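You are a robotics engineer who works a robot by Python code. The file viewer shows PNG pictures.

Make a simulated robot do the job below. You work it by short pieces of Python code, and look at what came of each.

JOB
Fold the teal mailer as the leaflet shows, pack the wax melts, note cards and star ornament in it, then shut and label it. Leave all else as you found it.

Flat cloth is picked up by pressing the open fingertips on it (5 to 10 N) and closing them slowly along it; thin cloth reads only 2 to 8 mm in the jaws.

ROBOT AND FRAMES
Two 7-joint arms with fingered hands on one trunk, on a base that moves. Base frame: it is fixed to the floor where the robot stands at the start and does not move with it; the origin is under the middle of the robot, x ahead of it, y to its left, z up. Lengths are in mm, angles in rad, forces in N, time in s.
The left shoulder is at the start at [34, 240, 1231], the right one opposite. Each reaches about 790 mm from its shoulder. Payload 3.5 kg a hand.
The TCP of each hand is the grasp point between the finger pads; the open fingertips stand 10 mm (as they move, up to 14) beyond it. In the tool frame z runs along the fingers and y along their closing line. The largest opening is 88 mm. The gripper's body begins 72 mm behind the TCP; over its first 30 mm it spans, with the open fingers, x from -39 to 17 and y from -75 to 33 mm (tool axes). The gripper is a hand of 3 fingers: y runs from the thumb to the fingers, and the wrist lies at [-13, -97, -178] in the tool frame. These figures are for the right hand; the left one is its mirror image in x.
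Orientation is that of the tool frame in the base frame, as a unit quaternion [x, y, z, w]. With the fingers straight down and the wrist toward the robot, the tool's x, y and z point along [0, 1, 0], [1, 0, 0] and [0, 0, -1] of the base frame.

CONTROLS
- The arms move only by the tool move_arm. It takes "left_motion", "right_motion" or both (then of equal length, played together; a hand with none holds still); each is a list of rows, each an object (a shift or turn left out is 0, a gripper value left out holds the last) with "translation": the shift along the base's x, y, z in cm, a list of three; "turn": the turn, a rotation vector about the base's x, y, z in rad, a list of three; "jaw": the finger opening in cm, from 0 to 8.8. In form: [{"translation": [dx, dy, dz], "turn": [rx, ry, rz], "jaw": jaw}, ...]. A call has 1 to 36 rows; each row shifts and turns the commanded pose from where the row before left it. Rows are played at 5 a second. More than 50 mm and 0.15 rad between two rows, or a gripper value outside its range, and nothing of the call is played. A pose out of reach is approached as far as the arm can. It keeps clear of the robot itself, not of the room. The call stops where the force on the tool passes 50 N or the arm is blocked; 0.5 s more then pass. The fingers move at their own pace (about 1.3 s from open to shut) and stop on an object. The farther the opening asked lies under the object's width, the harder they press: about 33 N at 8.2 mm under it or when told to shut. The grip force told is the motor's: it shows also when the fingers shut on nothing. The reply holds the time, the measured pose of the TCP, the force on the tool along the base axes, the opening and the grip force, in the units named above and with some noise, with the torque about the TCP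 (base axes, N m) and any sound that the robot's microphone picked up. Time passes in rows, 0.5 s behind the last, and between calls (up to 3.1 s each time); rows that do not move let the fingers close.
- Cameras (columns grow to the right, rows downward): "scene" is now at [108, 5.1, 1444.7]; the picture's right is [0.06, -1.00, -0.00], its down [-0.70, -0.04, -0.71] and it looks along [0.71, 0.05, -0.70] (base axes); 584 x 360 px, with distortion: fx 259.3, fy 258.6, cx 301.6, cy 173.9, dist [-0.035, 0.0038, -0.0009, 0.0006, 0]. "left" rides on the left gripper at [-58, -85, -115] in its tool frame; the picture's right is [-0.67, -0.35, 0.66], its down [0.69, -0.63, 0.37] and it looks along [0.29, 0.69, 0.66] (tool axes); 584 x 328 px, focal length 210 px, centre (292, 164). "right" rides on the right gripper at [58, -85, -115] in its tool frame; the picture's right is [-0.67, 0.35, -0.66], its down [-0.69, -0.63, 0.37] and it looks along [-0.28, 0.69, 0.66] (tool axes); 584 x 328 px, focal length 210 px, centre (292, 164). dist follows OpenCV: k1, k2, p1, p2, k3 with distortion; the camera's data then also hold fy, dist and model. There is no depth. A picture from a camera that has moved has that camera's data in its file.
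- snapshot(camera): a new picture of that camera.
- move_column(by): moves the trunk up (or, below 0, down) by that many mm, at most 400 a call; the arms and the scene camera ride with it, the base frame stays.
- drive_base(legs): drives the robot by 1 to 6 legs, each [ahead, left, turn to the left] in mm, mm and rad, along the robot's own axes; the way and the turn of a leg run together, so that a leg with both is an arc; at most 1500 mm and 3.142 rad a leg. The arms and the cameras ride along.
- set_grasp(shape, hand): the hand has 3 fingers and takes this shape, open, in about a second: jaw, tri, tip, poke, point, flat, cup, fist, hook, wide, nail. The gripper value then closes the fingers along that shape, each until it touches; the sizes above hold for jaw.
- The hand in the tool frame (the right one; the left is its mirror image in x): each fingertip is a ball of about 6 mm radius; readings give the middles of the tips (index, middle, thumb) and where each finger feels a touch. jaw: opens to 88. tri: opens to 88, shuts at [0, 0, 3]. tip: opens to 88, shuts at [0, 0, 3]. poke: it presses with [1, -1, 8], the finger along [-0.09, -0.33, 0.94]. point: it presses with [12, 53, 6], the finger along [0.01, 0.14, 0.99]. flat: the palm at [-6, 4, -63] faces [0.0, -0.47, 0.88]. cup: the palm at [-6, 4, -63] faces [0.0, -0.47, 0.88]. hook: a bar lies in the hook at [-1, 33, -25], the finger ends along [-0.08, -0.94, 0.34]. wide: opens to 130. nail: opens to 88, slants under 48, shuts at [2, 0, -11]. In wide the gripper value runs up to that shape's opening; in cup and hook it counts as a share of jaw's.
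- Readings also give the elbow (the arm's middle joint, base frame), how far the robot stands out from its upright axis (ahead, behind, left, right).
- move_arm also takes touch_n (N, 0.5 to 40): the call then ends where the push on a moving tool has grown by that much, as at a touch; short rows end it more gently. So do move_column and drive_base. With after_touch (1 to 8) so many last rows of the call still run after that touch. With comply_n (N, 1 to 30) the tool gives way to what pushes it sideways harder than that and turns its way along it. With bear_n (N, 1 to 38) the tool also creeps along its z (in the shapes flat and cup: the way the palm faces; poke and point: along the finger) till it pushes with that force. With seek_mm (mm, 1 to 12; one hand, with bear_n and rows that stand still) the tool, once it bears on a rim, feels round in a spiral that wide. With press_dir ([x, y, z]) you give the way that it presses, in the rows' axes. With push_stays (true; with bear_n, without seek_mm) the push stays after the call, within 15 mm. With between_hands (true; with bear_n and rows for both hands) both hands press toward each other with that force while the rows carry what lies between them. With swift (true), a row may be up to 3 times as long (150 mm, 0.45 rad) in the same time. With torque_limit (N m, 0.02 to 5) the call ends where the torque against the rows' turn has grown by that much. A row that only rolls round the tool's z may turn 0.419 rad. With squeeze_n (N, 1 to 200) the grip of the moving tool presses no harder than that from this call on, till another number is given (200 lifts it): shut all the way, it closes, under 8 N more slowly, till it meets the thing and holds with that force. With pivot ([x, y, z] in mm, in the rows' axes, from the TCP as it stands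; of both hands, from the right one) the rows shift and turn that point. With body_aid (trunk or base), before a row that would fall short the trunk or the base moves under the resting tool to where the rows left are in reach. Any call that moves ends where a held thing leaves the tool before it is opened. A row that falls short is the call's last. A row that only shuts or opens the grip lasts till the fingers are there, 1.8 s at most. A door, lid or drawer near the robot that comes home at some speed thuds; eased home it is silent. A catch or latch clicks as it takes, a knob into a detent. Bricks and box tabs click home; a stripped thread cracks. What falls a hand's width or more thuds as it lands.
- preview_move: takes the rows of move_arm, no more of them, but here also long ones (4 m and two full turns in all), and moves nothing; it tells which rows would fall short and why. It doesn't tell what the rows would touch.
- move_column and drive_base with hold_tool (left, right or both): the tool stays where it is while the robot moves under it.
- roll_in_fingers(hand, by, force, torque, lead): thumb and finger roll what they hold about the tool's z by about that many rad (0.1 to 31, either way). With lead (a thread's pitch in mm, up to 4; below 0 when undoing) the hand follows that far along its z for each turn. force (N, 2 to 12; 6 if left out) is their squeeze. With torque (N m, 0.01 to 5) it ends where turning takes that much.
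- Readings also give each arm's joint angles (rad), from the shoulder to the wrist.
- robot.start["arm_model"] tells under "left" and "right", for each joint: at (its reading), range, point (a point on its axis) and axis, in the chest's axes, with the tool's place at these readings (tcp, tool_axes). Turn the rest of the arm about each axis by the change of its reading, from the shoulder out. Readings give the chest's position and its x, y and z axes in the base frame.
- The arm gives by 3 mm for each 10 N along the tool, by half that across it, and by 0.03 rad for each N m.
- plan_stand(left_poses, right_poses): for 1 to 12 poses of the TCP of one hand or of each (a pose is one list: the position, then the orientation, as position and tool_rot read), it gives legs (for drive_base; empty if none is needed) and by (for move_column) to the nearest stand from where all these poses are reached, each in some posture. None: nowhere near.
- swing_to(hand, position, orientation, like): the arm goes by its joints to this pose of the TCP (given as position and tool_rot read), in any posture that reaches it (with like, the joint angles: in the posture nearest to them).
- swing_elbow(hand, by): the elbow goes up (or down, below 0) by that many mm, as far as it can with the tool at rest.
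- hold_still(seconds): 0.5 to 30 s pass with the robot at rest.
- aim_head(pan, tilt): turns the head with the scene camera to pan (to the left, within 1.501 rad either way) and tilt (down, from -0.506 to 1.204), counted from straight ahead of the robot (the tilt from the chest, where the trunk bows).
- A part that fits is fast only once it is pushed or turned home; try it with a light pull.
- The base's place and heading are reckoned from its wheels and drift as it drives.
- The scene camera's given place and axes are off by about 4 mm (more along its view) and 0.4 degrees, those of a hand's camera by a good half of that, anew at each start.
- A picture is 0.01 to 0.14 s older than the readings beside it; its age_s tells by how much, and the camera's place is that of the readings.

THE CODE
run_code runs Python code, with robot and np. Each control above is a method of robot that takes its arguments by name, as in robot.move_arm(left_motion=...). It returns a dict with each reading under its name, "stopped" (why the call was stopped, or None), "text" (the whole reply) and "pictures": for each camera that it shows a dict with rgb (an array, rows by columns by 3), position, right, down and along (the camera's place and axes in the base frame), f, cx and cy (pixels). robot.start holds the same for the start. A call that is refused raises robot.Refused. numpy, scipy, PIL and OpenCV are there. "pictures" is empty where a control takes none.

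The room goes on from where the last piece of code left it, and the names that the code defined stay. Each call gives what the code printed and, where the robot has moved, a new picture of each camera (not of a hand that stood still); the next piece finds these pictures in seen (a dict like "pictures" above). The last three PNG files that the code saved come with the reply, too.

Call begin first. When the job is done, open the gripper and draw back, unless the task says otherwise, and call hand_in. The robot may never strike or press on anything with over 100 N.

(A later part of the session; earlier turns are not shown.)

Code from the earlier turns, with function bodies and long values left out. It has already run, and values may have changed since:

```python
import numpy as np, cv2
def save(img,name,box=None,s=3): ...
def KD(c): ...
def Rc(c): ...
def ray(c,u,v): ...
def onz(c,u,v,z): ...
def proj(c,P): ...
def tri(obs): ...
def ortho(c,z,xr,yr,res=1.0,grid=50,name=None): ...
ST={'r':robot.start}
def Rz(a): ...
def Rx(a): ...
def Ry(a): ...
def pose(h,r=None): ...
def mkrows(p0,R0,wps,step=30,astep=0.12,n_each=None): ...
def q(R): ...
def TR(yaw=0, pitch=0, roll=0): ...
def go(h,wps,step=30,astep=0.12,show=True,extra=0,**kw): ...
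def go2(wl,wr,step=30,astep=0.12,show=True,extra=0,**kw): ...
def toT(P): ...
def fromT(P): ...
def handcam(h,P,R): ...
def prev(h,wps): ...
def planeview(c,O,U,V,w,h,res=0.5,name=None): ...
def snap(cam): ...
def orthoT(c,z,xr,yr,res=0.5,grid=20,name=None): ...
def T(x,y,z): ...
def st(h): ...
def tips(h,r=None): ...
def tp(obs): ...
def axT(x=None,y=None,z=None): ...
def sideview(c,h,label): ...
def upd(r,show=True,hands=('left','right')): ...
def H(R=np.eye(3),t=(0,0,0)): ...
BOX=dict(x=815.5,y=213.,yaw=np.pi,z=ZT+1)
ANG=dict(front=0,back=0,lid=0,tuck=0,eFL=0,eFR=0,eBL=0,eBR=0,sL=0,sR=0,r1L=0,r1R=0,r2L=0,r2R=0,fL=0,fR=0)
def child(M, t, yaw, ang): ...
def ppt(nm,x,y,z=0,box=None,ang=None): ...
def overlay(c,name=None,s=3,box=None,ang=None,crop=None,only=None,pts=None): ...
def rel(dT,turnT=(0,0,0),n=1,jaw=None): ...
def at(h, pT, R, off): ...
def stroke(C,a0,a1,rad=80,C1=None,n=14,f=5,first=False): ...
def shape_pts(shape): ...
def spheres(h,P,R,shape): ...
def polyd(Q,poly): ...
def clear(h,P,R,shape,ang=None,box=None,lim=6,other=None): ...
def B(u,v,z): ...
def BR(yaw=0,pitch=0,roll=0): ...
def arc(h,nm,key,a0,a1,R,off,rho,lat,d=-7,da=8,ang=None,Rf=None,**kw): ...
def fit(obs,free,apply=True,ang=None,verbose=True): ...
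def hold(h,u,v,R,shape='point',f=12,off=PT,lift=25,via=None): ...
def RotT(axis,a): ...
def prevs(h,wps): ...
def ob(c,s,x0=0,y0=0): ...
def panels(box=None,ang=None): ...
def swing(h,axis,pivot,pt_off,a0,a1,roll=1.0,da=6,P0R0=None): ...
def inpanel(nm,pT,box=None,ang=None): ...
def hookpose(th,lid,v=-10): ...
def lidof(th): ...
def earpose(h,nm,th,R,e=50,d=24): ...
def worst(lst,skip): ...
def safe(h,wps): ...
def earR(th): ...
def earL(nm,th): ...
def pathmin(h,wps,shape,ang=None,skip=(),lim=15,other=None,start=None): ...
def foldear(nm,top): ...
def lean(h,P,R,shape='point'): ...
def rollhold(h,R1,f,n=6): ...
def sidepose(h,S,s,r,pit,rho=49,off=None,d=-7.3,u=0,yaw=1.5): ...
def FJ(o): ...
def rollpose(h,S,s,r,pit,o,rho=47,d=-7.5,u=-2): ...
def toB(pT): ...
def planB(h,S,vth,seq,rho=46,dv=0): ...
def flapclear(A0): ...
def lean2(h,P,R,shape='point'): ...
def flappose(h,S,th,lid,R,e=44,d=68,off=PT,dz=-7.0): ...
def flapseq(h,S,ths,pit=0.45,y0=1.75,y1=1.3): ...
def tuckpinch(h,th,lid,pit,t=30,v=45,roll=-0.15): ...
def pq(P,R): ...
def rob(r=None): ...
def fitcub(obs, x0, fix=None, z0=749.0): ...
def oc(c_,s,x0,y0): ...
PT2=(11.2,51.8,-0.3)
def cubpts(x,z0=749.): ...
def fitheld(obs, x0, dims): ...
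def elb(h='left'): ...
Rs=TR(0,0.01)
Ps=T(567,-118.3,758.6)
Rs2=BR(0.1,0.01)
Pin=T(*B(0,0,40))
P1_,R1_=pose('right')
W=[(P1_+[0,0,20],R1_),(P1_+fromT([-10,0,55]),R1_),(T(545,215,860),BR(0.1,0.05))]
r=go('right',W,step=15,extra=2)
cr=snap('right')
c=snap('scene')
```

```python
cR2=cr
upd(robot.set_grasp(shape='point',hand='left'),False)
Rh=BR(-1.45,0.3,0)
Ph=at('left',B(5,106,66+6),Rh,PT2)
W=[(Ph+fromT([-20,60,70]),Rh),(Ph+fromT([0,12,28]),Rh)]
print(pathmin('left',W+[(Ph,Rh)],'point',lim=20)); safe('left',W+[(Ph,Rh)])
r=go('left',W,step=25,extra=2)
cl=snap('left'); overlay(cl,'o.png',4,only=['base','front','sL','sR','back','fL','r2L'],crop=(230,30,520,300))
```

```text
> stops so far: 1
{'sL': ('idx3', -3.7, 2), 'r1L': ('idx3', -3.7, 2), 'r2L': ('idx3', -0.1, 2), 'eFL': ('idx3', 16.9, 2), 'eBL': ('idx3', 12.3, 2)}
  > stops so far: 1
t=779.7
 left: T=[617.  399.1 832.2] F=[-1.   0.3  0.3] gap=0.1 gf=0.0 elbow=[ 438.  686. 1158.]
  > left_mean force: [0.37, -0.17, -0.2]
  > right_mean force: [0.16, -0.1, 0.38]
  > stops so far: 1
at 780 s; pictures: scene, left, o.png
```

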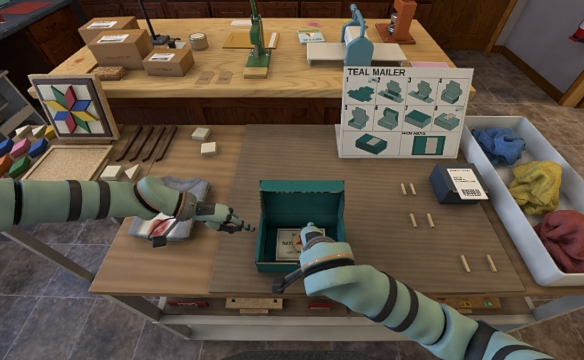

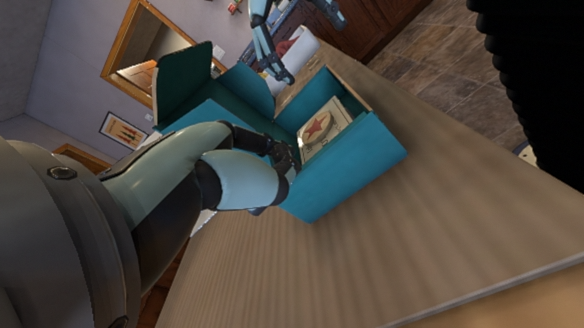

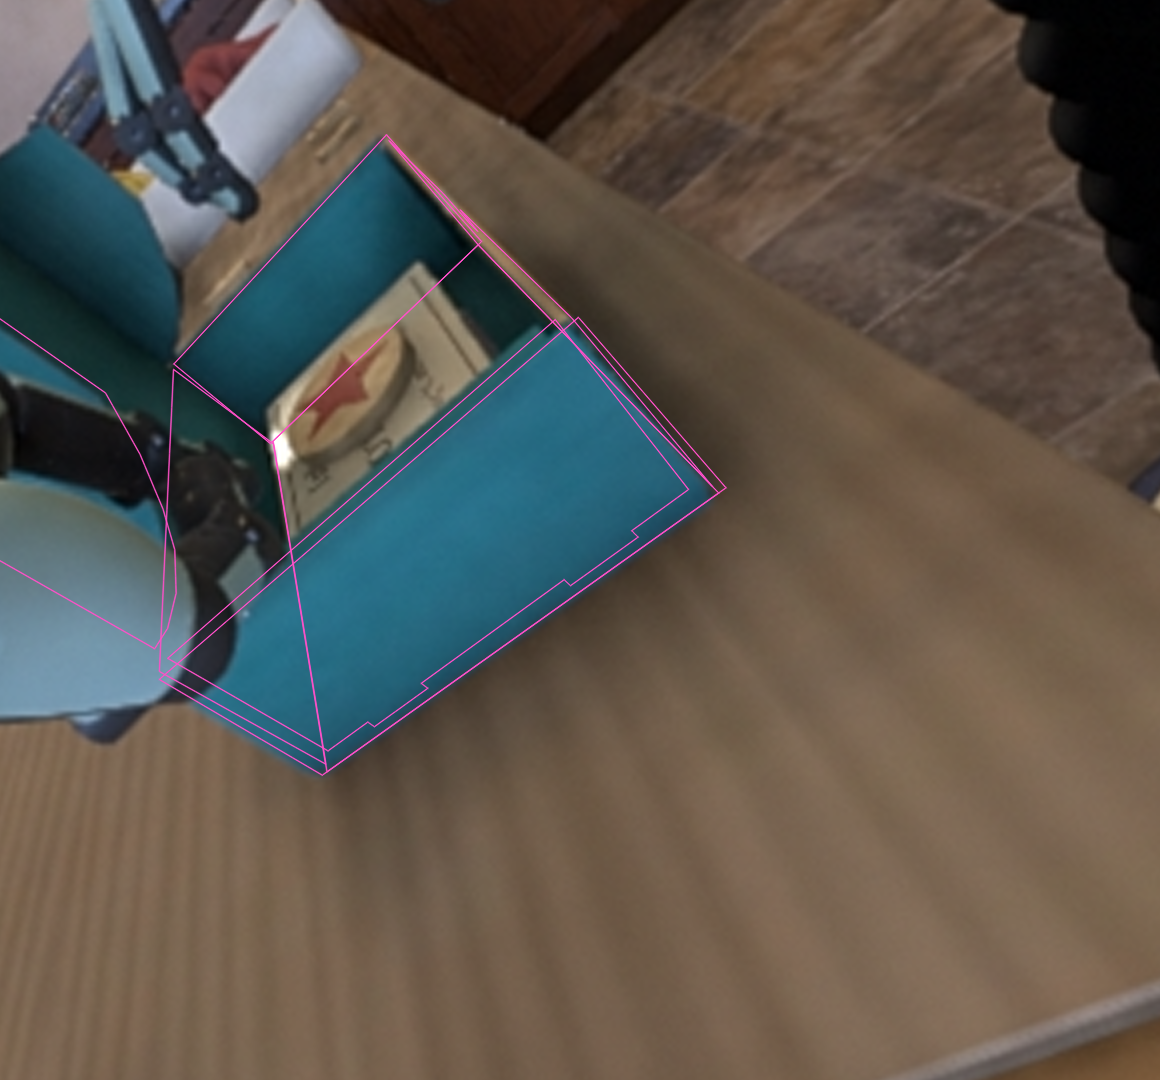

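```python
cr=snap('right')
def TB(obs): 
    p,e=tp(obs); return toB(p).round(1),e
L=lambda u,v:(cl,230+u/4,30+v/4); Rr_=lambda u,v:(cR2,60+u/3,v/3)
print('sL top front outer',TB([L(573,326),Rr_(203,294)]))
print('sL bottom front',TB([L(716,497),Rr_(167,417)]))
print('front top left',TB([L(560,320),Rr_(214,312)]))
print('sR top front',TB([L(385,137),Rr_(758,868)]))
print('inner top front L',TB([L(540,326),Rr_(243,316)]))
o=ob(cl,4,230,30); o2=ob(cR2,3,60,0)
obs=[o('sL',(65,69),573,326),o('sL',(0,69),716,497),o('sL',(0,-69),320,776),o('sR',(65,-69),385,137),o('sR',(65,69),173,365),
 o2('sL',(65,69),203,294),o2('sL',(0,69),167,417),o2('sL',(65,-69),535,195),o2('sR',(65,-69),758,868),o2('front',(63.5,103.5),747,860),o2('front',(63.5,-103.5),214,312),o2('front',(63.5,-11),485,598),o2('front',(63.5,11),541,653),o2('sR',(0,-69),632,868)]
fit(obs,['x','y','yaw','front','sL','sR'])
print(toB(tips('left')[0]).round(1))
```

```text
sL top front outer (array([-67. , 111.7,  67.5]), array([0., 0.]))
sL bottom front (array([-66.2, 111.2,   4.6]), array([0.4, 0.4]))
front top left (array([-67. , 106.9,  67.3]), array([1.1, 1.1]))
sR top front (array([ -67.9, -107.6,   65.6]), array([0.1, 0.1]))
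inner top front L (array([-62.9, 103.6,  67.7]), array([0.6, 0.6]))
{'x': 610.5, 'y': 232.2, 'yaw': 0.01, 'front': 87.3, 'sL': 87.4, 'sR': 87.4} res [1.6 1.6 1.6 0.2 0.2 1.3 4.4 0.7 0.2 1.9 3.7 0.7 0.7 2.2]
[  3.7 119.3  95.6]
at 780 s; pictures: none, as the robot has not moved
```

```python
Ph=at('left',B(5,106.3,67+6),Rh,PT2)
r=go('left',[(Ph+[0,0,12],Rh),(Ph+[0,0,3],Rh)],step=6,extra=2,show=False); print(toB(tips('left')[0]).round(1))
d_=np.array([5,106.3])-toB(tips('left')[0])[:2]
r=upd(robot.move_arm(left_motion=rel([d_[0],d_[1],0])+[{}]*12,bear_n=11,press_dir=[0,0,-1],push_stays=True),True,('left',)); print(toB(tips('left')[0]).round(1))
ANG.update(back=87.5,lid=0,tuck=69)
def lidpose(h,phi,pit,o=88,d=109,v=15,back=None,dz=-7.2,yaw=0.0):
    back=ANG['back'] if back is None else back
    A=dict(back=back,lid=phi+90-back); R=BR(yaw,pit)
    return (at(h,ppt('lid',d,v,dz,ang=A),R,FJ(o)),R),A
oth=('left',*pose('left'),'point')
LS=[]
for phi,pit,bk in [(-5,-0.1,87.5),(5,-0.08,88),(15,-0.03,89),(25,0.03,90),(35,0.1,90),(45,0.2,90),(55,0.3,90),(63,0.38,90),(70,0.45,90)]:
    (P,R),A=lidpose('right',phi,pit,back=bk); LS.append((P,R,88))
    print(phi,toB(toT(P+R@np.array(FJ(88)))).round(1),clear('right',P,R,('jaw',88),A,lim=12,other=oth),[x for x in clear('left',*pose('left'),'point',A,lim=8) if x[0] in('lid','fL','tuck')])
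P0_,R0_,_=LS[0]
app=[(T(520,225,930),BR(0,0),88),(T(530,235,1000),R0_,88),(P0_+fromT([4,0,72]),R0_,88),(P0_+fromT([4,0,0]),R0_,88)]
print(prevs('right',app+LS)); print(pathmin('right',app,('jaw',88),other=oth))
```

```text
> stops so far: 1
  > stops so far: 1
[  5.5 108.7  73. ]
t=784.3
 left: T=[618.6 386.6 799.2] F=[ 0.3  3.1 13.6] gap=0.1 gf=0.1 elbow=[ 446.  673. 1130.]
  > left_mean force: [0.62, 2.99, 7.86]
  > left_still pressing with: 11
  > left_touch: [[-11.8, 55.9, 2.5], -, -]
  > right_mean force: [-0.16, -0.05, -0.06]
  > stops so far: 1
[  3.9 101.9  68.5]
-5 [ 86.5  15.  173.4] [('lid', 'idx1', 6.2), ('lid', 'idx2', -7.5), ('lid', 'idx3', -5.1), ('lid', 'mid2', 4.5), ('lid', 'mid3', 0.7), ('tuck', 'idx1', 3.3), ('tuck', 'idx2', -7.5), ('tuck', 'idx3', -0.5), ('tuck', 'mid2', 4.5), ('tuck', 'mid3', 5.9)] []
5 [ 66.9  15.  174.7] [('lid', 'idx1', 7.0), ('lid', 'idx2', -4.0), ('lid', 'idx3', -2.7), ('lid', 'mid2', 7.5), ('lid', 'mid3', 0.7), ('tuck', 'idx1', 6.6), ('tuck', 'idx2', -4.0), ('tuck', 'idx3', 0.3), ('tuck', 'mid2', 8.1), ('tuck', 'mid3', 8.6)] []
15 [ 46.9  15.  172.6] [('lid', 'idx1', 8.6), ('lid', 'idx2', -1.1), ('lid', 'idx3', -0.8), ('lid', 'mid2', 9.4), ('lid', 'mid3', 0.7), ('tuck', 'idx1', 8.6), ('tuck', 'idx2', -1.1), ('tuck', 'idx3', 1.6), ('tuck', 'mid2', 10.8), ('tuck', 'mid3', 10.8)] []
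25 [ 27.5  15.  167.3] [('lid', 'idx1', 10.5), ('lid', 'idx2', 1.0), ('lid', 'idx3', 1.0), ('lid', 'mid2', 11.0), ('lid', 'mid3', 0.7), ('tuck', 'idx1', 10.5), ('tuck', 'idx2', 1.5), ('tuck', 'idx3', 3.1)] []
35 [ 10.4  15.  158.9] [('lid', 'idx2', 2.6), ('lid', 'idx3', 1.1), ('lid', 'mid3', 0.6), ('tuck', 'idx2', 3.8), ('tuck', 'idx3', 4.6)] []
45 [ -5.   15.  147.7] [('lid', 'idx2', 3.7), ('lid', 'idx3', 1.2), ('lid', 'mid3', 0.6), ('tuck', 'idx2', 5.5), ('tuck', 'idx3', 5.7)] [('fL', 'idx3', 7.2)]
55 [-18.2  15.  133.9] [('lid', 'idx2', 4.8), ('lid', 'idx3', 1.2), ('lid', 'mid3', 0.6), ('tuck', 'idx2', 6.8), ('tuck', 'idx3', 6.8)] [('fL', 'idx3', 6.6)]
63 [-26.9  15.  121.4] [('lid', 'idx2', 5.7), ('lid', 'idx3', 1.2), ('lid', 'mid3', 0.6), ('tuck', 'idx2', 7.7), ('tuck', 'idx3', 7.7)] [('fL', 'idx3', 6.1)]
70 [-33.   15.  109.5] [('lid', 'idx2', 6.4), ('lid', 'idx3', 1.3), ('lid', 'mid3', 0.6), ('tuck', 'idx2', 8.6), ('tuck', 'idx3', 8.6)] [('fL', 'idx3', 5.6)]
every row is in reach
{'lid': ('idx2', 2.2, 3), 'tuck': ('idx2', 2.2, 3)}
at 784 s; pictures: scene, left
```

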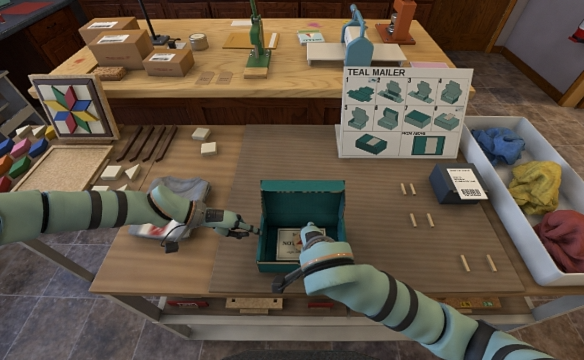

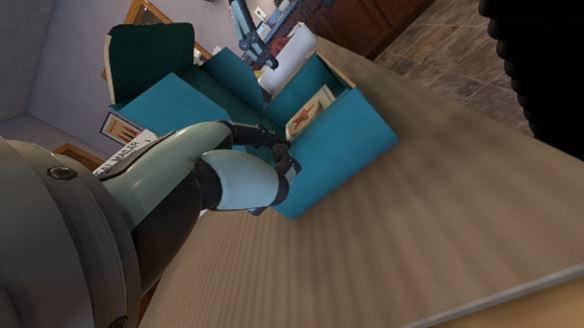

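```python
print(ST['r']['left_fingertips'])
r=upd(robot.hold_still(seconds=0.6),True,('left',)); print(toB(tips('left')[0]).round(1), r['left_fingertips'])
cl=snap('left'); cr=snap('right'); overlay(cr,'o.png',4,only=['base','front','sL','sR','back','r2L'],crop=(90,20,340,300),pts=[tips('left')[0]]); save(cr['rgb'],'o1.png',(110,30,260,140),7)
```

```text
[[-12.2, 54.5, -1.1], [8.1, -6.1, -47.9], [-14.5, 25.8, -22.1]]
t=784.9
 left: T=[618.5 386.4 799.7] F=[-0.4  1.2 11.4] gap=0.1 gf=0.1 elbow=[ 445.  671. 1130.]
  > left_mean force: [0.6, 2.74, 12.88]
  > left_still pressing with: 11
  > left_touch: [[-11.8, 54.3, 2.4], -, -]
  > right_mean force: [-0.21, 0.19, -0.66]
  > stops so far: 1
[  4.8 101.1  67.9] [[-11.3, 54.8, 0.1], [8.1, -6.1, -47.9], [-14.5, 25.8, -22.1]]
at 785 s; pictures: scene, o.png, o1.png
```

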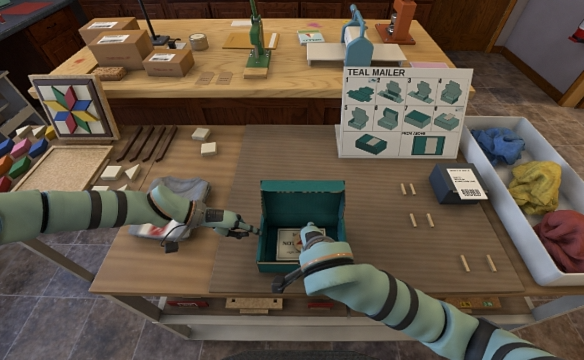

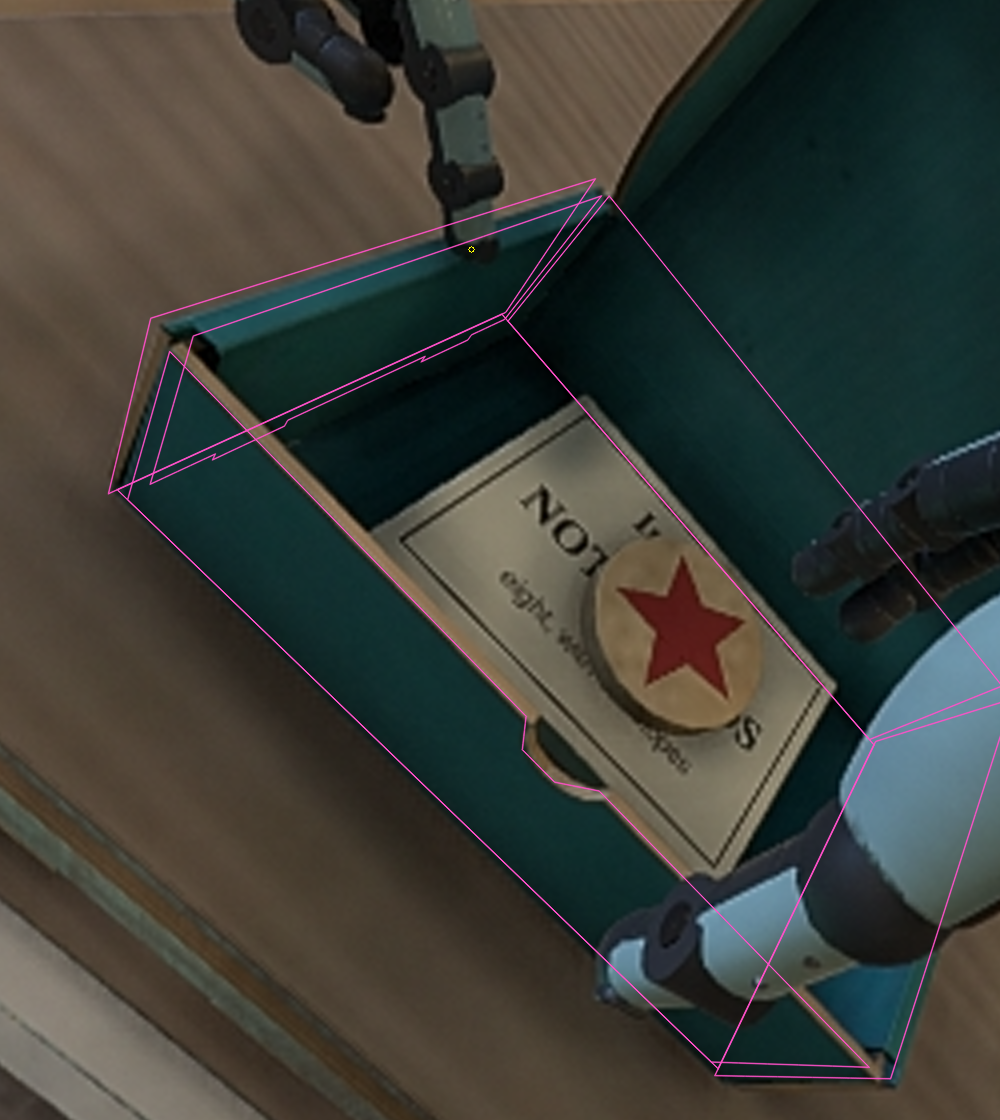

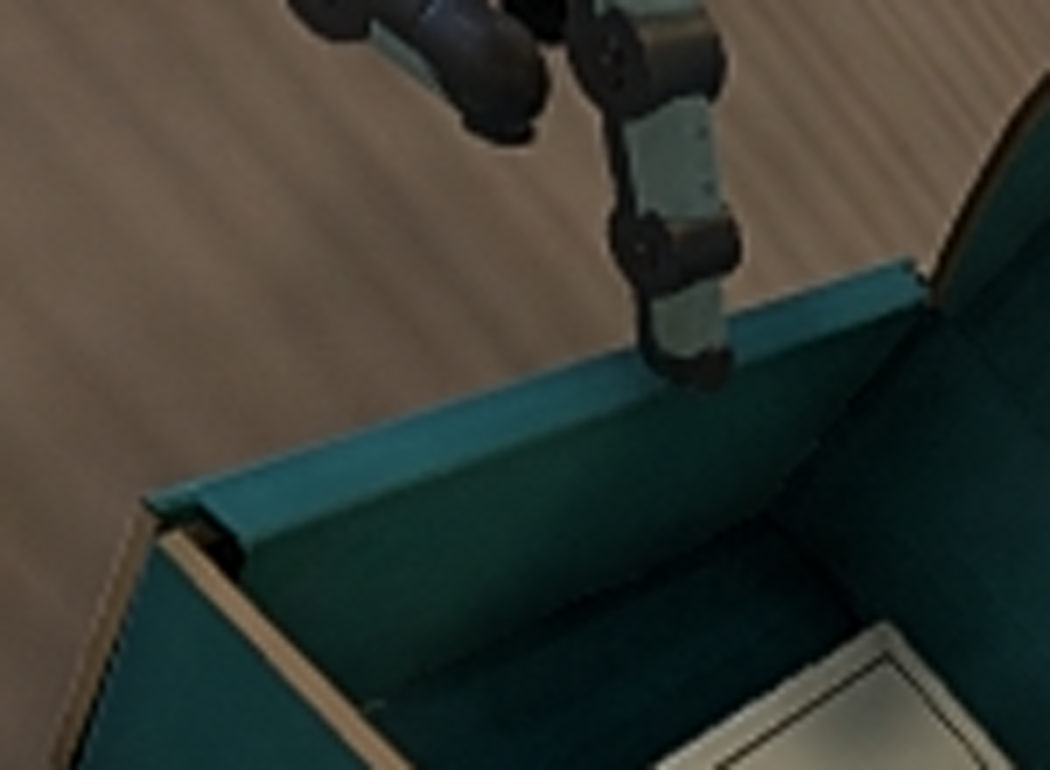

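```python
r=upd(robot.move_arm(left_motion=rel([0,3.5,0],n=3)+[{}]*5,bear_n=10,press_dir=[0,0,-1],push_stays=True),True,('left',)); print(toB(tips('left')[0]).round(1))
BOX['y']-=1.5
oth=('left',*pose('left'),'point')
LS=[]
for phi,pit,bk,dz in [(-5,0.05,87.5,-11),(5,0.05,88,-9.5),(15,0.08,89,-8),(25,0.12,90,-7.2),(35,0.17,90,-7.2),(45,0.24,90,-7.2),(55,0.32,90,-7.2),(63,0.39,90,-7.2),(70,0.45,90,-7.2)]:
    (P,R),A=lidpose('right',phi,pit,back=bk,dz=dz,d=111); LS.append((P,R,88))
    print(phi,clear('right',P,R,('jaw',88),A,lim=3,other=oth))
P0_,R0_,_=LS[0]
app=[(T(520,225,930),BR(0,0),88),(T(530,240,1000),R0_,88),(P0_+fromT([5,0,72]),R0_,88),(P0_+fromT([5,0,0]),R0_,88)]
print(pathmin('right',app,('jaw',88),other=oth)); safe('right',app+LS)
r=go('right',app,step=22,extra=1,squeeze_n=33)
cr=snap('right'); cl=snap('left'); overlay(cl,'o.png',2,only=['lid','tuck','fL','sL'])
```

```text
t=786.7
 left: T=[618.9 388.9 801.7] F=[-0.  -1.2 10.6] gap=80.6 gf=0.1 elbow=[ 446.  671. 1132.]
  > left_mean force: [-0.19, -2.95, 10.37]
  > left_still pressing with: 10
  > left_touch: [[-11.5, 52.5, 3.5], -, -]
  > right_mean force: [0.07, -0.07, -0.04]
  > stops so far: 1
[  5.5 105.3  70.2]
-5 [('lid', 'idx2', -6.7), ('lid', 'idx3', -3.5), ('tuck', 'idx1', 2.7), ('tuck', 'idx2', -6.7), ('tuck', 'idx3', -0.7)]
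5 [('lid', 'idx2', -4.0), ('lid', 'idx3', -2.4), ('lid', 'mid3', 3.0), ('tuck', 'idx2', -4.0), ('tuck', 'idx3', -0.6)]
15 [('lid', 'idx2', -2.2), ('lid', 'idx3', -1.7), ('lid', 'mid3', 1.5), ('tuck', 'idx2', -2.2), ('tuck', 'idx3', -0.3)]
25 [('lid', 'idx2', -0.4), ('lid', 'idx3', -0.4), ('lid', 'mid3', 0.7), ('tuck', 'idx2', -0.0), ('tuck', 'idx3', 0.7)]
35 [('lid', 'idx2', 1.5), ('lid', 'idx3', 1.1), ('lid', 'mid3', 0.7), ('tuck', 'idx2', 2.5), ('tuck', 'idx3', 2.5)]
45 [('lid', 'idx3', 1.1), ('lid', 'mid3', 0.6)]
55 [('lid', 'idx3', 1.2), ('lid', 'mid3', 0.6)]
63 [('lid', 'idx3', 1.2), ('lid', 'mid3', 0.6)]
70 [('lid', 'idx3', 1.3), ('lid', 'mid3', 0.6)]
{'lid': ('idx2', 3.5, 3), 'tuck': ('idx2', 3.5, 3)}
  > left_still pressing with: 10
  > stops so far: 1
t=791.6
 right: T=[656.2 246.1 924.5] F=[-0.3 -0.6 -0.8] gap=83.1 gf=0.1 elbow=[ 516.  -52. 1095.]
  > left_still pressing with: 10
  > left_touch: [[-12.0, 52.5, 2.4], -, -]
  > stops so far: 1
at 792 s; pictures: scene, right, left, o.png
```

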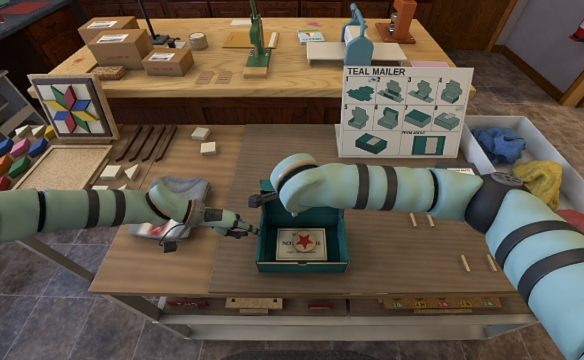

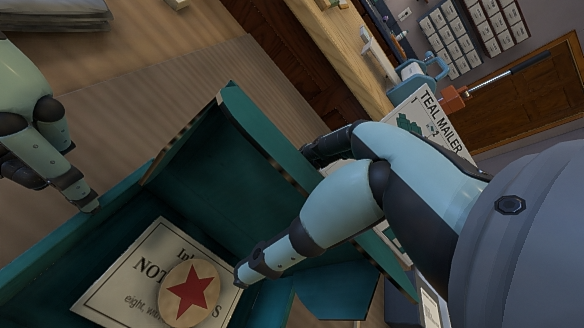

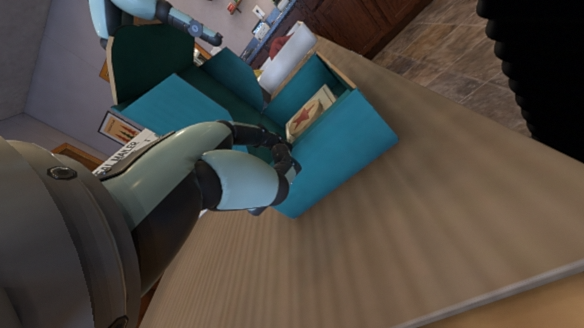

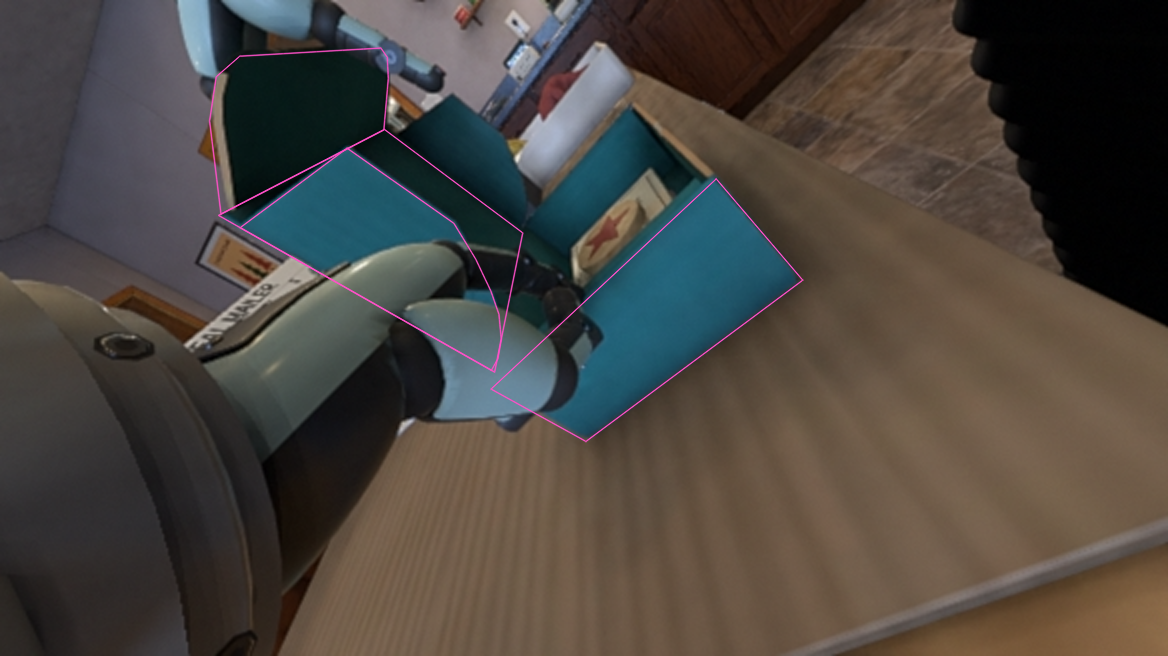

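```python
r=go('right',LS[:6],step=9,astep=0.06,extra=3)
cr=snap('right'); cl=snap('left'); c=snap('scene'); A=dict(back=90,lid=45)
overlay(cl,'o.png',2,only=['lid','tuck','fL','sL'],ang=A); overlay(cr,'o1.png',2,ang=A,only=['lid','tuck','fL','fR','sL','sR','front'])
```

```text
> left_still pressing with: 10
  > stops so far: 1
t=795.6
 right: T=[555.5 246.8 887.9] F=[ 2.2 -0.7  0.3] gap=86.0 gf=0.0 elbow=[ 485.  -45. 1032.]
  > left_mean force: [-0.72, -1.63, 10.7]
  > left_still pressing with: 10
  > left_touch: [[-11.6, 53.3, 3.0], -, -]
  > right_mean force: [2.04, -0.93, 0.76]
  > right_touch: [[4.6, 44.3, 5.7], [-8.8, 45.7, 6.6], -]
  > stops so far: 1
at 796 s; pictures: scene, right, o.png, o1.png
```

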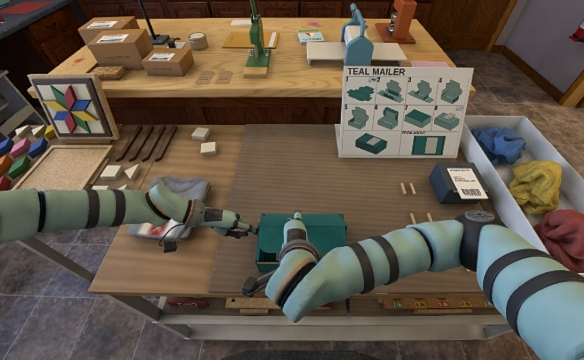

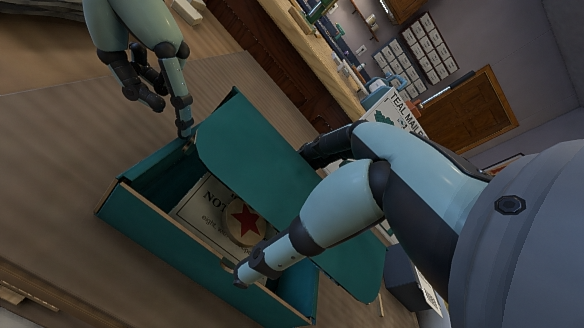

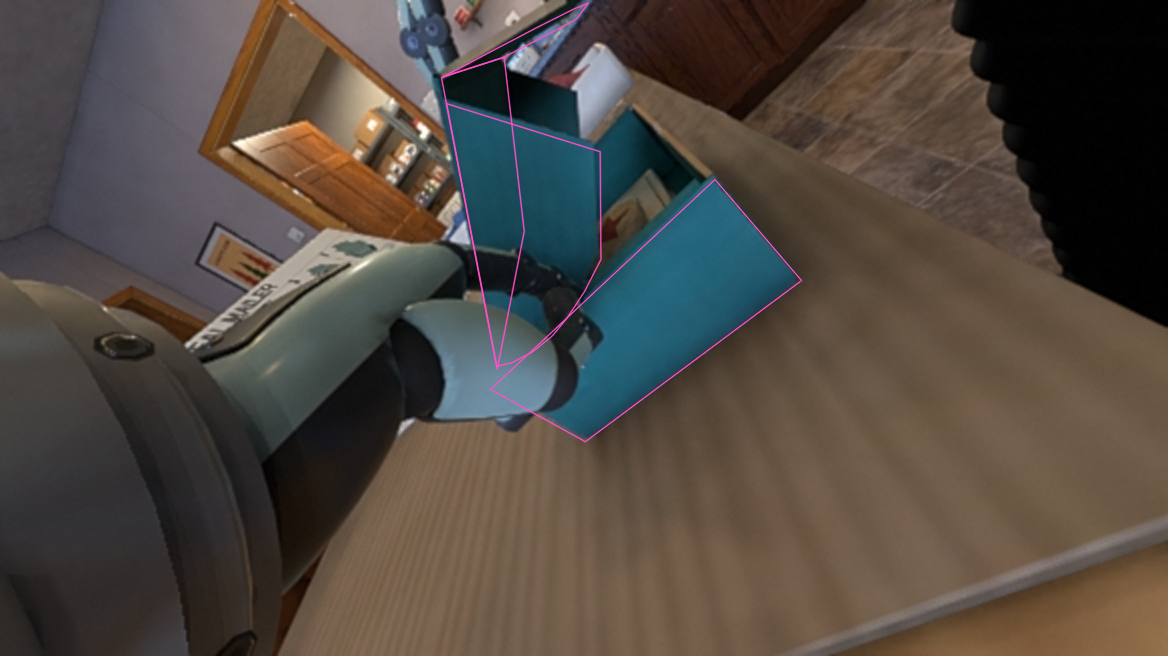

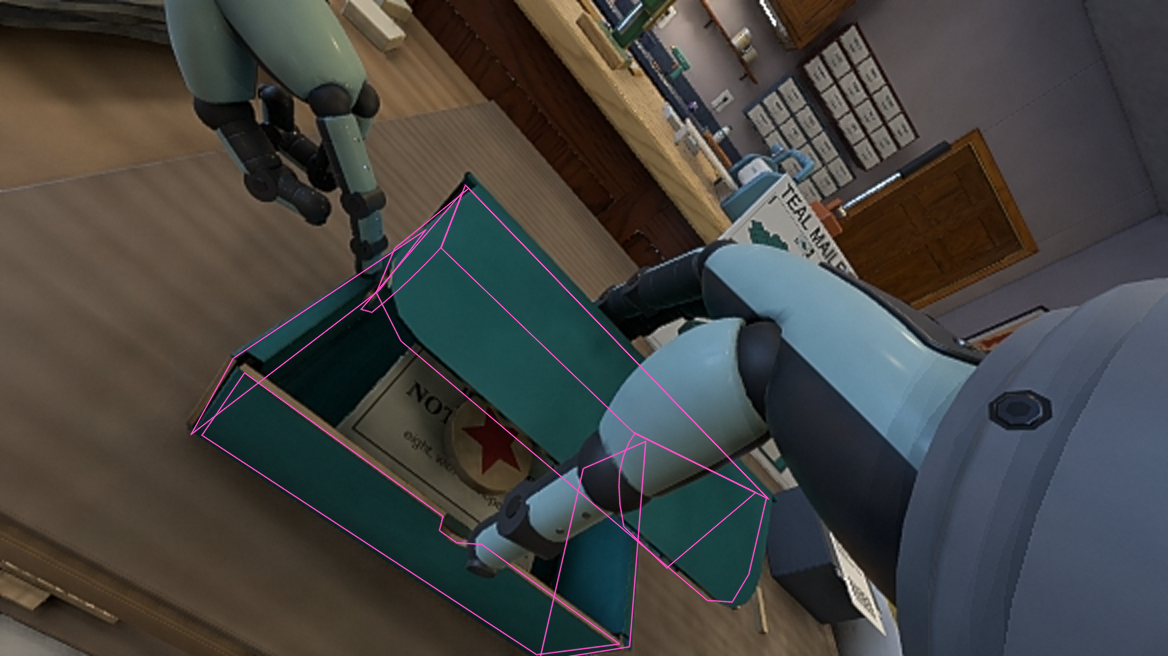

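```python
r=go('right',LS[6:],step=6,astep=0.05,extra=3,touch_n=6)
cr=snap('right'); cl=snap('left'); c=snap('scene'); A=dict(back=90,lid=70)
overlay(cl,'o.png',4,only=['lid','tuck','fL','sL','front'],ang=A,crop=(200,0,440,240)); overlay(cr,'o1.png',2,ang=A,only=['lid','tuck','sL','sR','front']); save(c['rgb'],'o2.png',(240,190,365,290),7)
```

```text
> left_still pressing with: 10
  > stops so far: 1
t=798.5
 right: T=[530.2 247.1 841.5] F=[ 1.6 -0.4  0.8] gap=85.1 gf=0.0 elbow=[433. -44. 973.]
  > left_mean force: [-1.1, -1.81, 10.5]
  > left_still pressing with: 10
  > left_touch: [[-10.9, 53.0, 2.8], -, -]
  > right_mean force: [1.79, -0.11, 1.41]
  > right_touch: [[3.9, 38.1, 6.4], -, -]
  > stops so far: 1
at 799 s; pictures: scene, right, left, o.png, o1.png, o2.png
```

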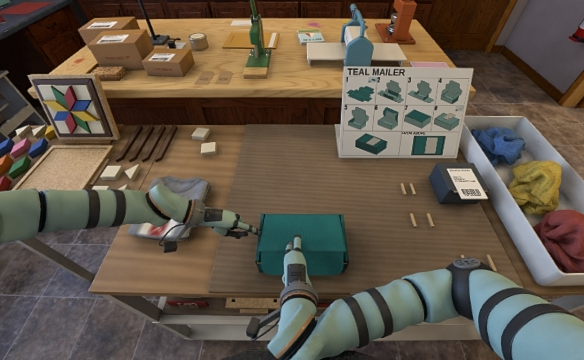

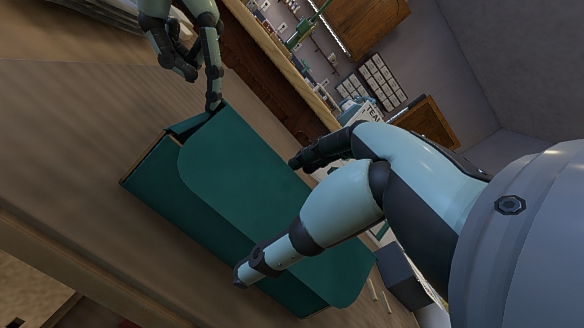

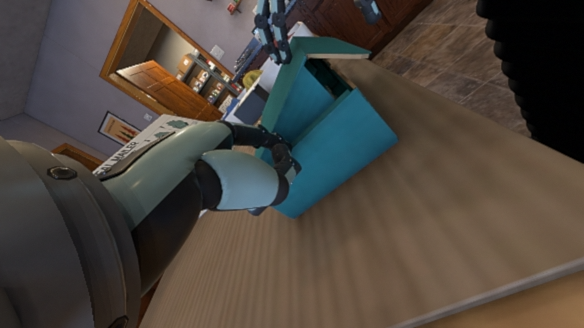

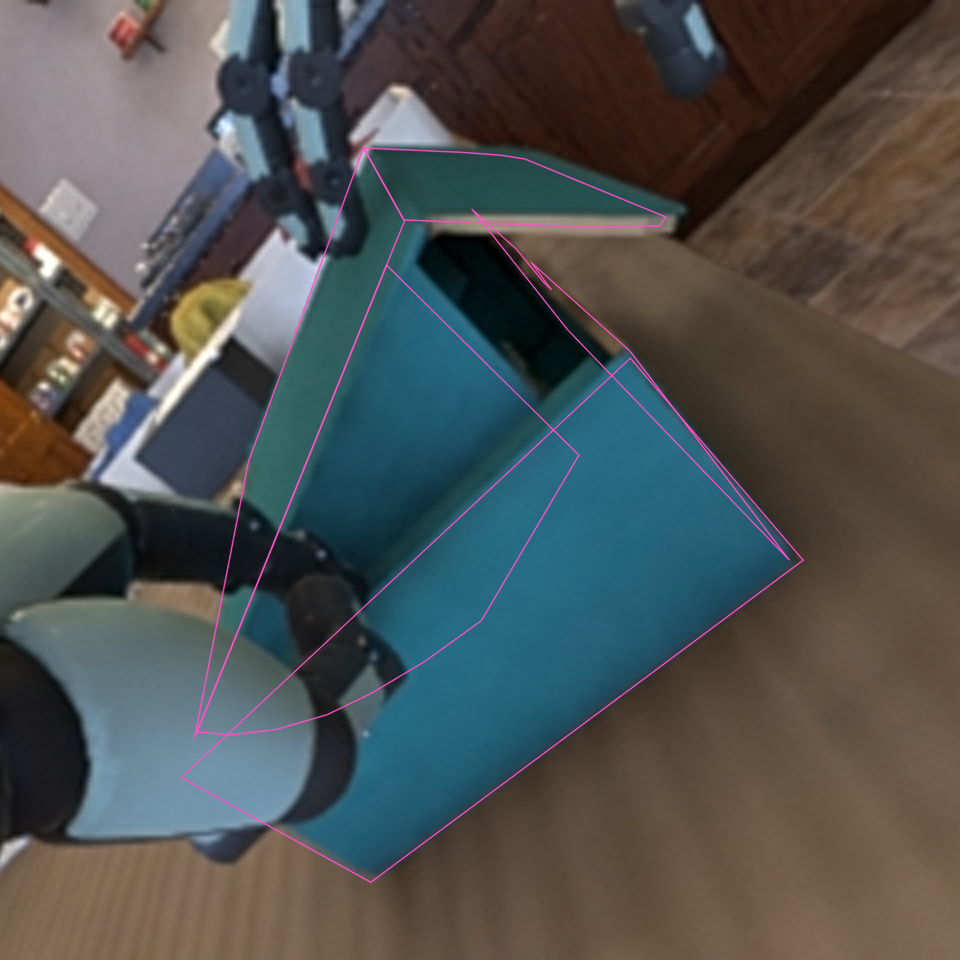

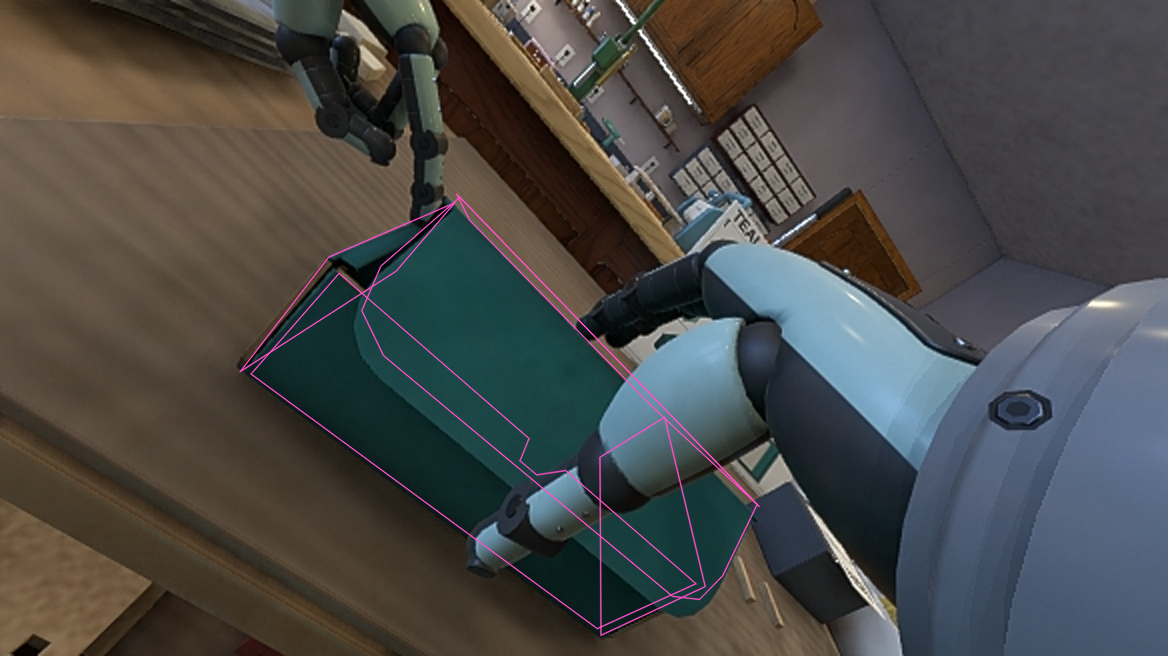

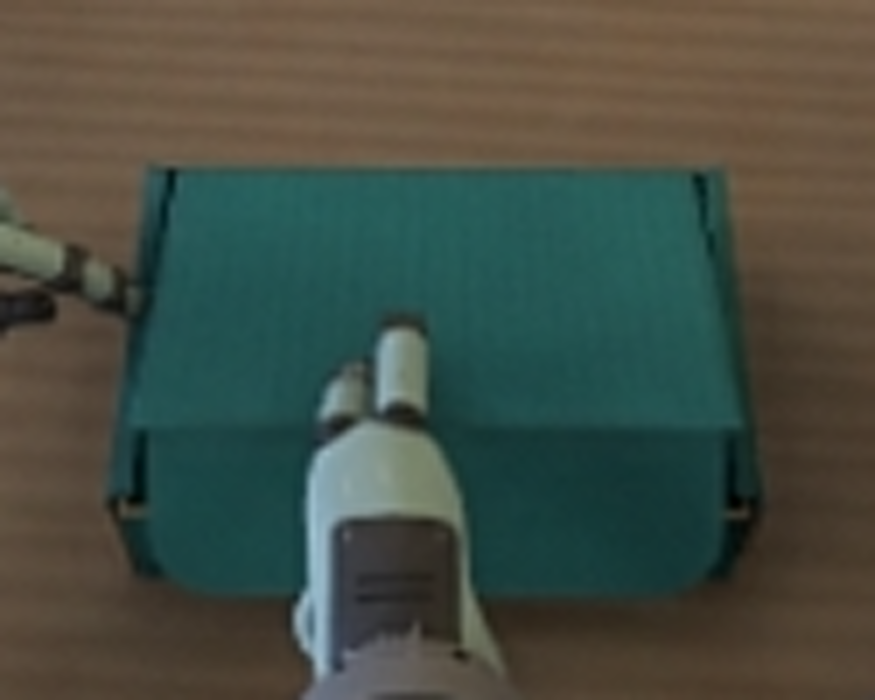

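```python
c70=(cl,cr,c)
(P_,R_),A=lidpose('right',38,0.3,back=90,d=111)
r=go('right',[LS[6],LS[5],(P_,R_),(P_+fromT([-25,0,35]),R_)],step=10,astep=0.08,extra=3)
cr=snap('right'); cl=snap('left'); c=snap('scene'); A=dict(back=90,lid=46)
overlay(cl,'o.png',4,only=['lid','tuck','fL','sL','front'],ang=A,crop=(200,0,440,240)); overlay(cr,'o1.png',3,ang=A,only=['lid','tuck','sL','sR','front'],crop=(70,60,430,328))
```

```text
> left_still pressing with: 10
  > stops so far: 1
t=803.1
 right: T=[540.8 248.3 930. ] F=[-0.1  1.  -0.4] gap=87.7 gf=0.0 elbow=[426. -32. 965.]
  > left_mean force: [-0.08, -0.27, 9.77]
  > left_still pressing with: 10
  > left_touch: [[-12.3, 55.4, 4.4], -, -]
  > right_mean force: [-0.05, -0.04, 0.15]
  > stops so far: 1
at 803 s; pictures: scene, right, o.png, o1.png
```

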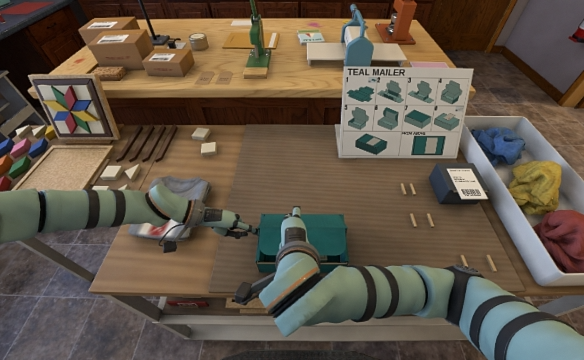

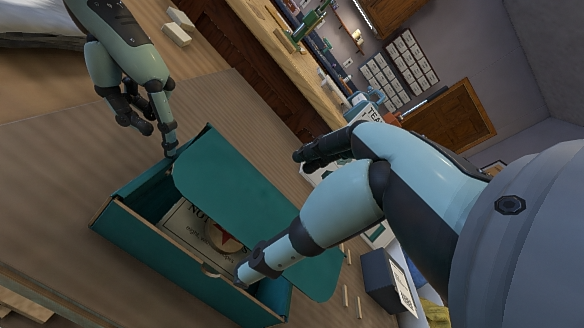

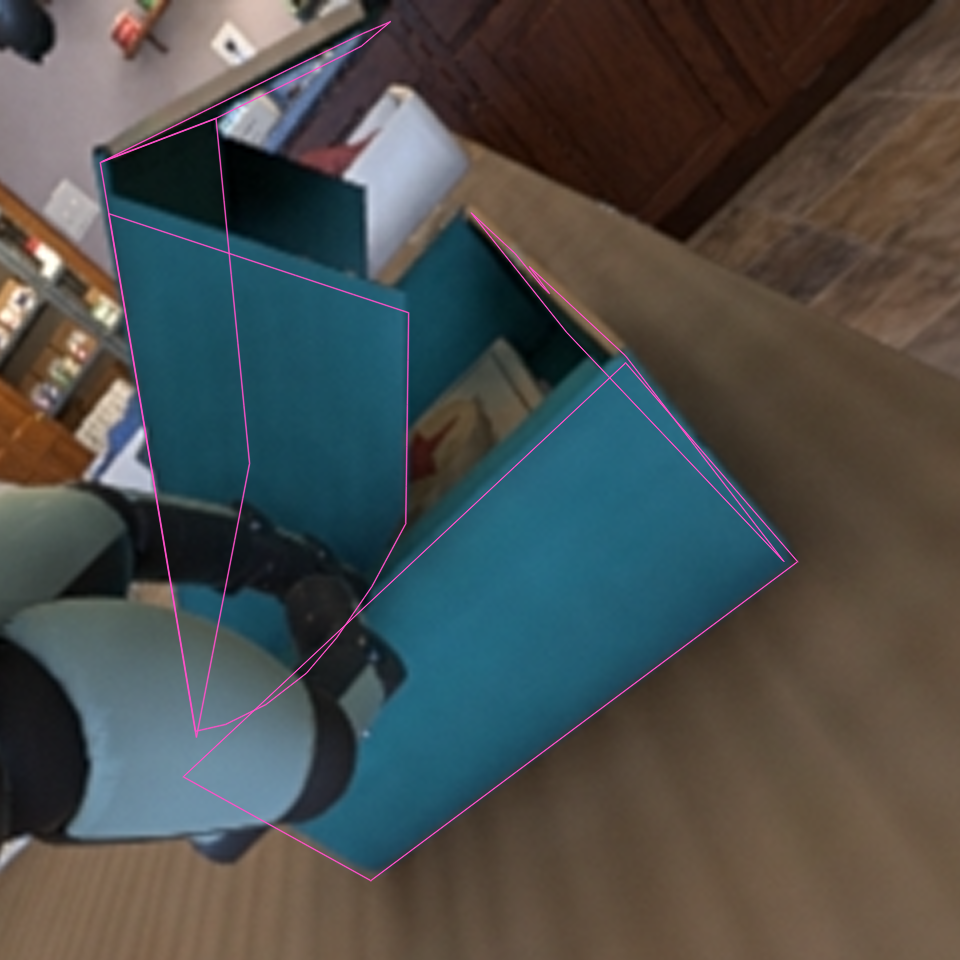

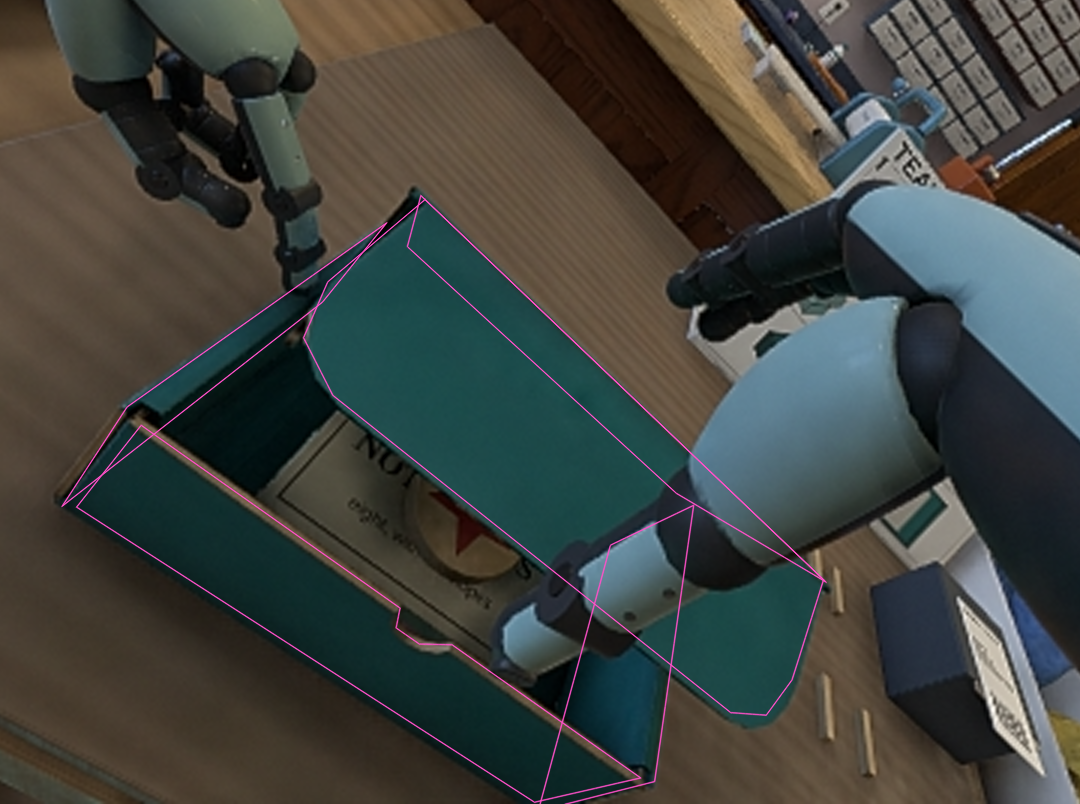

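```python
L=lambda u,v:(cl,200+u/4,v/4); Rr_=lambda u,v:(cr,70+u/3,60+v/3)
print('45: lid FL',TB([L(99,152),Rr_(414,189)]),'model',toB(ppt('lid',131,95.5,ang=A)).round(1))
print('45: lid FR',TB([L(217,118),Rr_(829,590)]))
print('front top L',TB([L(608,340),Rr_(133,418)]),'sL top',TB([L(632,358),Rr_(122,405)]))
print('front top R',TB([L(468,208),Rr_(643,777)]))
L7=lambda u,v:(c70[0],200+u/4,v/4); R7=lambda u,v:(c70[1],u/2,v/2)
print('70: lid FL',TB([L7(424,226),R7(452,204)]),'model',toB(ppt('lid',131,95.5,ang=dict(back=90,lid=70))).round(1))
print('70: lid FR',TB([L7(367,147),R7(758,512)]))
# tuck tip: intersect right-camera rays on the tip line with the left camera's view of the tip's near end
for t_ in (56,58,60):
  for th in (66,69,72):
    A7=dict(back=90,lid=71.5,tuck=th)
    p1=proj(c70[0],fromT(ppt('tuck',t_,70,-1,ang=A7)))[0]; p2=proj(c70[1],fromT(ppt('tuck',t_,40,0,ang=A7)))[0]
    print(t_,th,((p1-[200,0])*4).round(),(p2*2).round())
save(c70[1]['rgb'],'o.png',(150,80,400,328),4); save(c70[0]['rgb'],'o1.png',(270,20,390,110),8)
```

```text
45: lid FL (array([-28.8,  97.6, 157.3]), array([0.2, 0.2])) model [-27.2  95.5 156.5]
45: lid FR (array([-27.6, -99. , 155.8]), array([0.6, 0.6]))
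front top L (array([-70.7, 105.3,  69.1]), array([1.5, 1.5])) sL top (array([-70. , 110.4,  66.3]), array([0.3, 0.3]))
front top R (array([ -70.4, -103. ,   66.5]), array([0.1, 0.1]))
70: lid FL (array([-57.9,  94. , 106.9]), array([0.2, 0.2])) model [-56.1  95.5 110.3]
70: lid FR (array([-57.2, -97.4, 108.7]), array([0.4, 0.4]))
56 66 [675. 208.] [458. 431.]
56 69 [672. 224.] [457. 430.]
56 72 [668. 239.] [455. 428.]
58 66 [684. 208.] [454. 436.]
58 69 [681. 224.] [452. 435.]
58 72 [677. 240.] [451. 433.]
60 66 [694. 208.] [450. 441.]
60 69 [690. 225.] [448. 440.]
60 72 [686. 241.] [447. 438.]
at 803 s; pictures: o.png, o1.png
```

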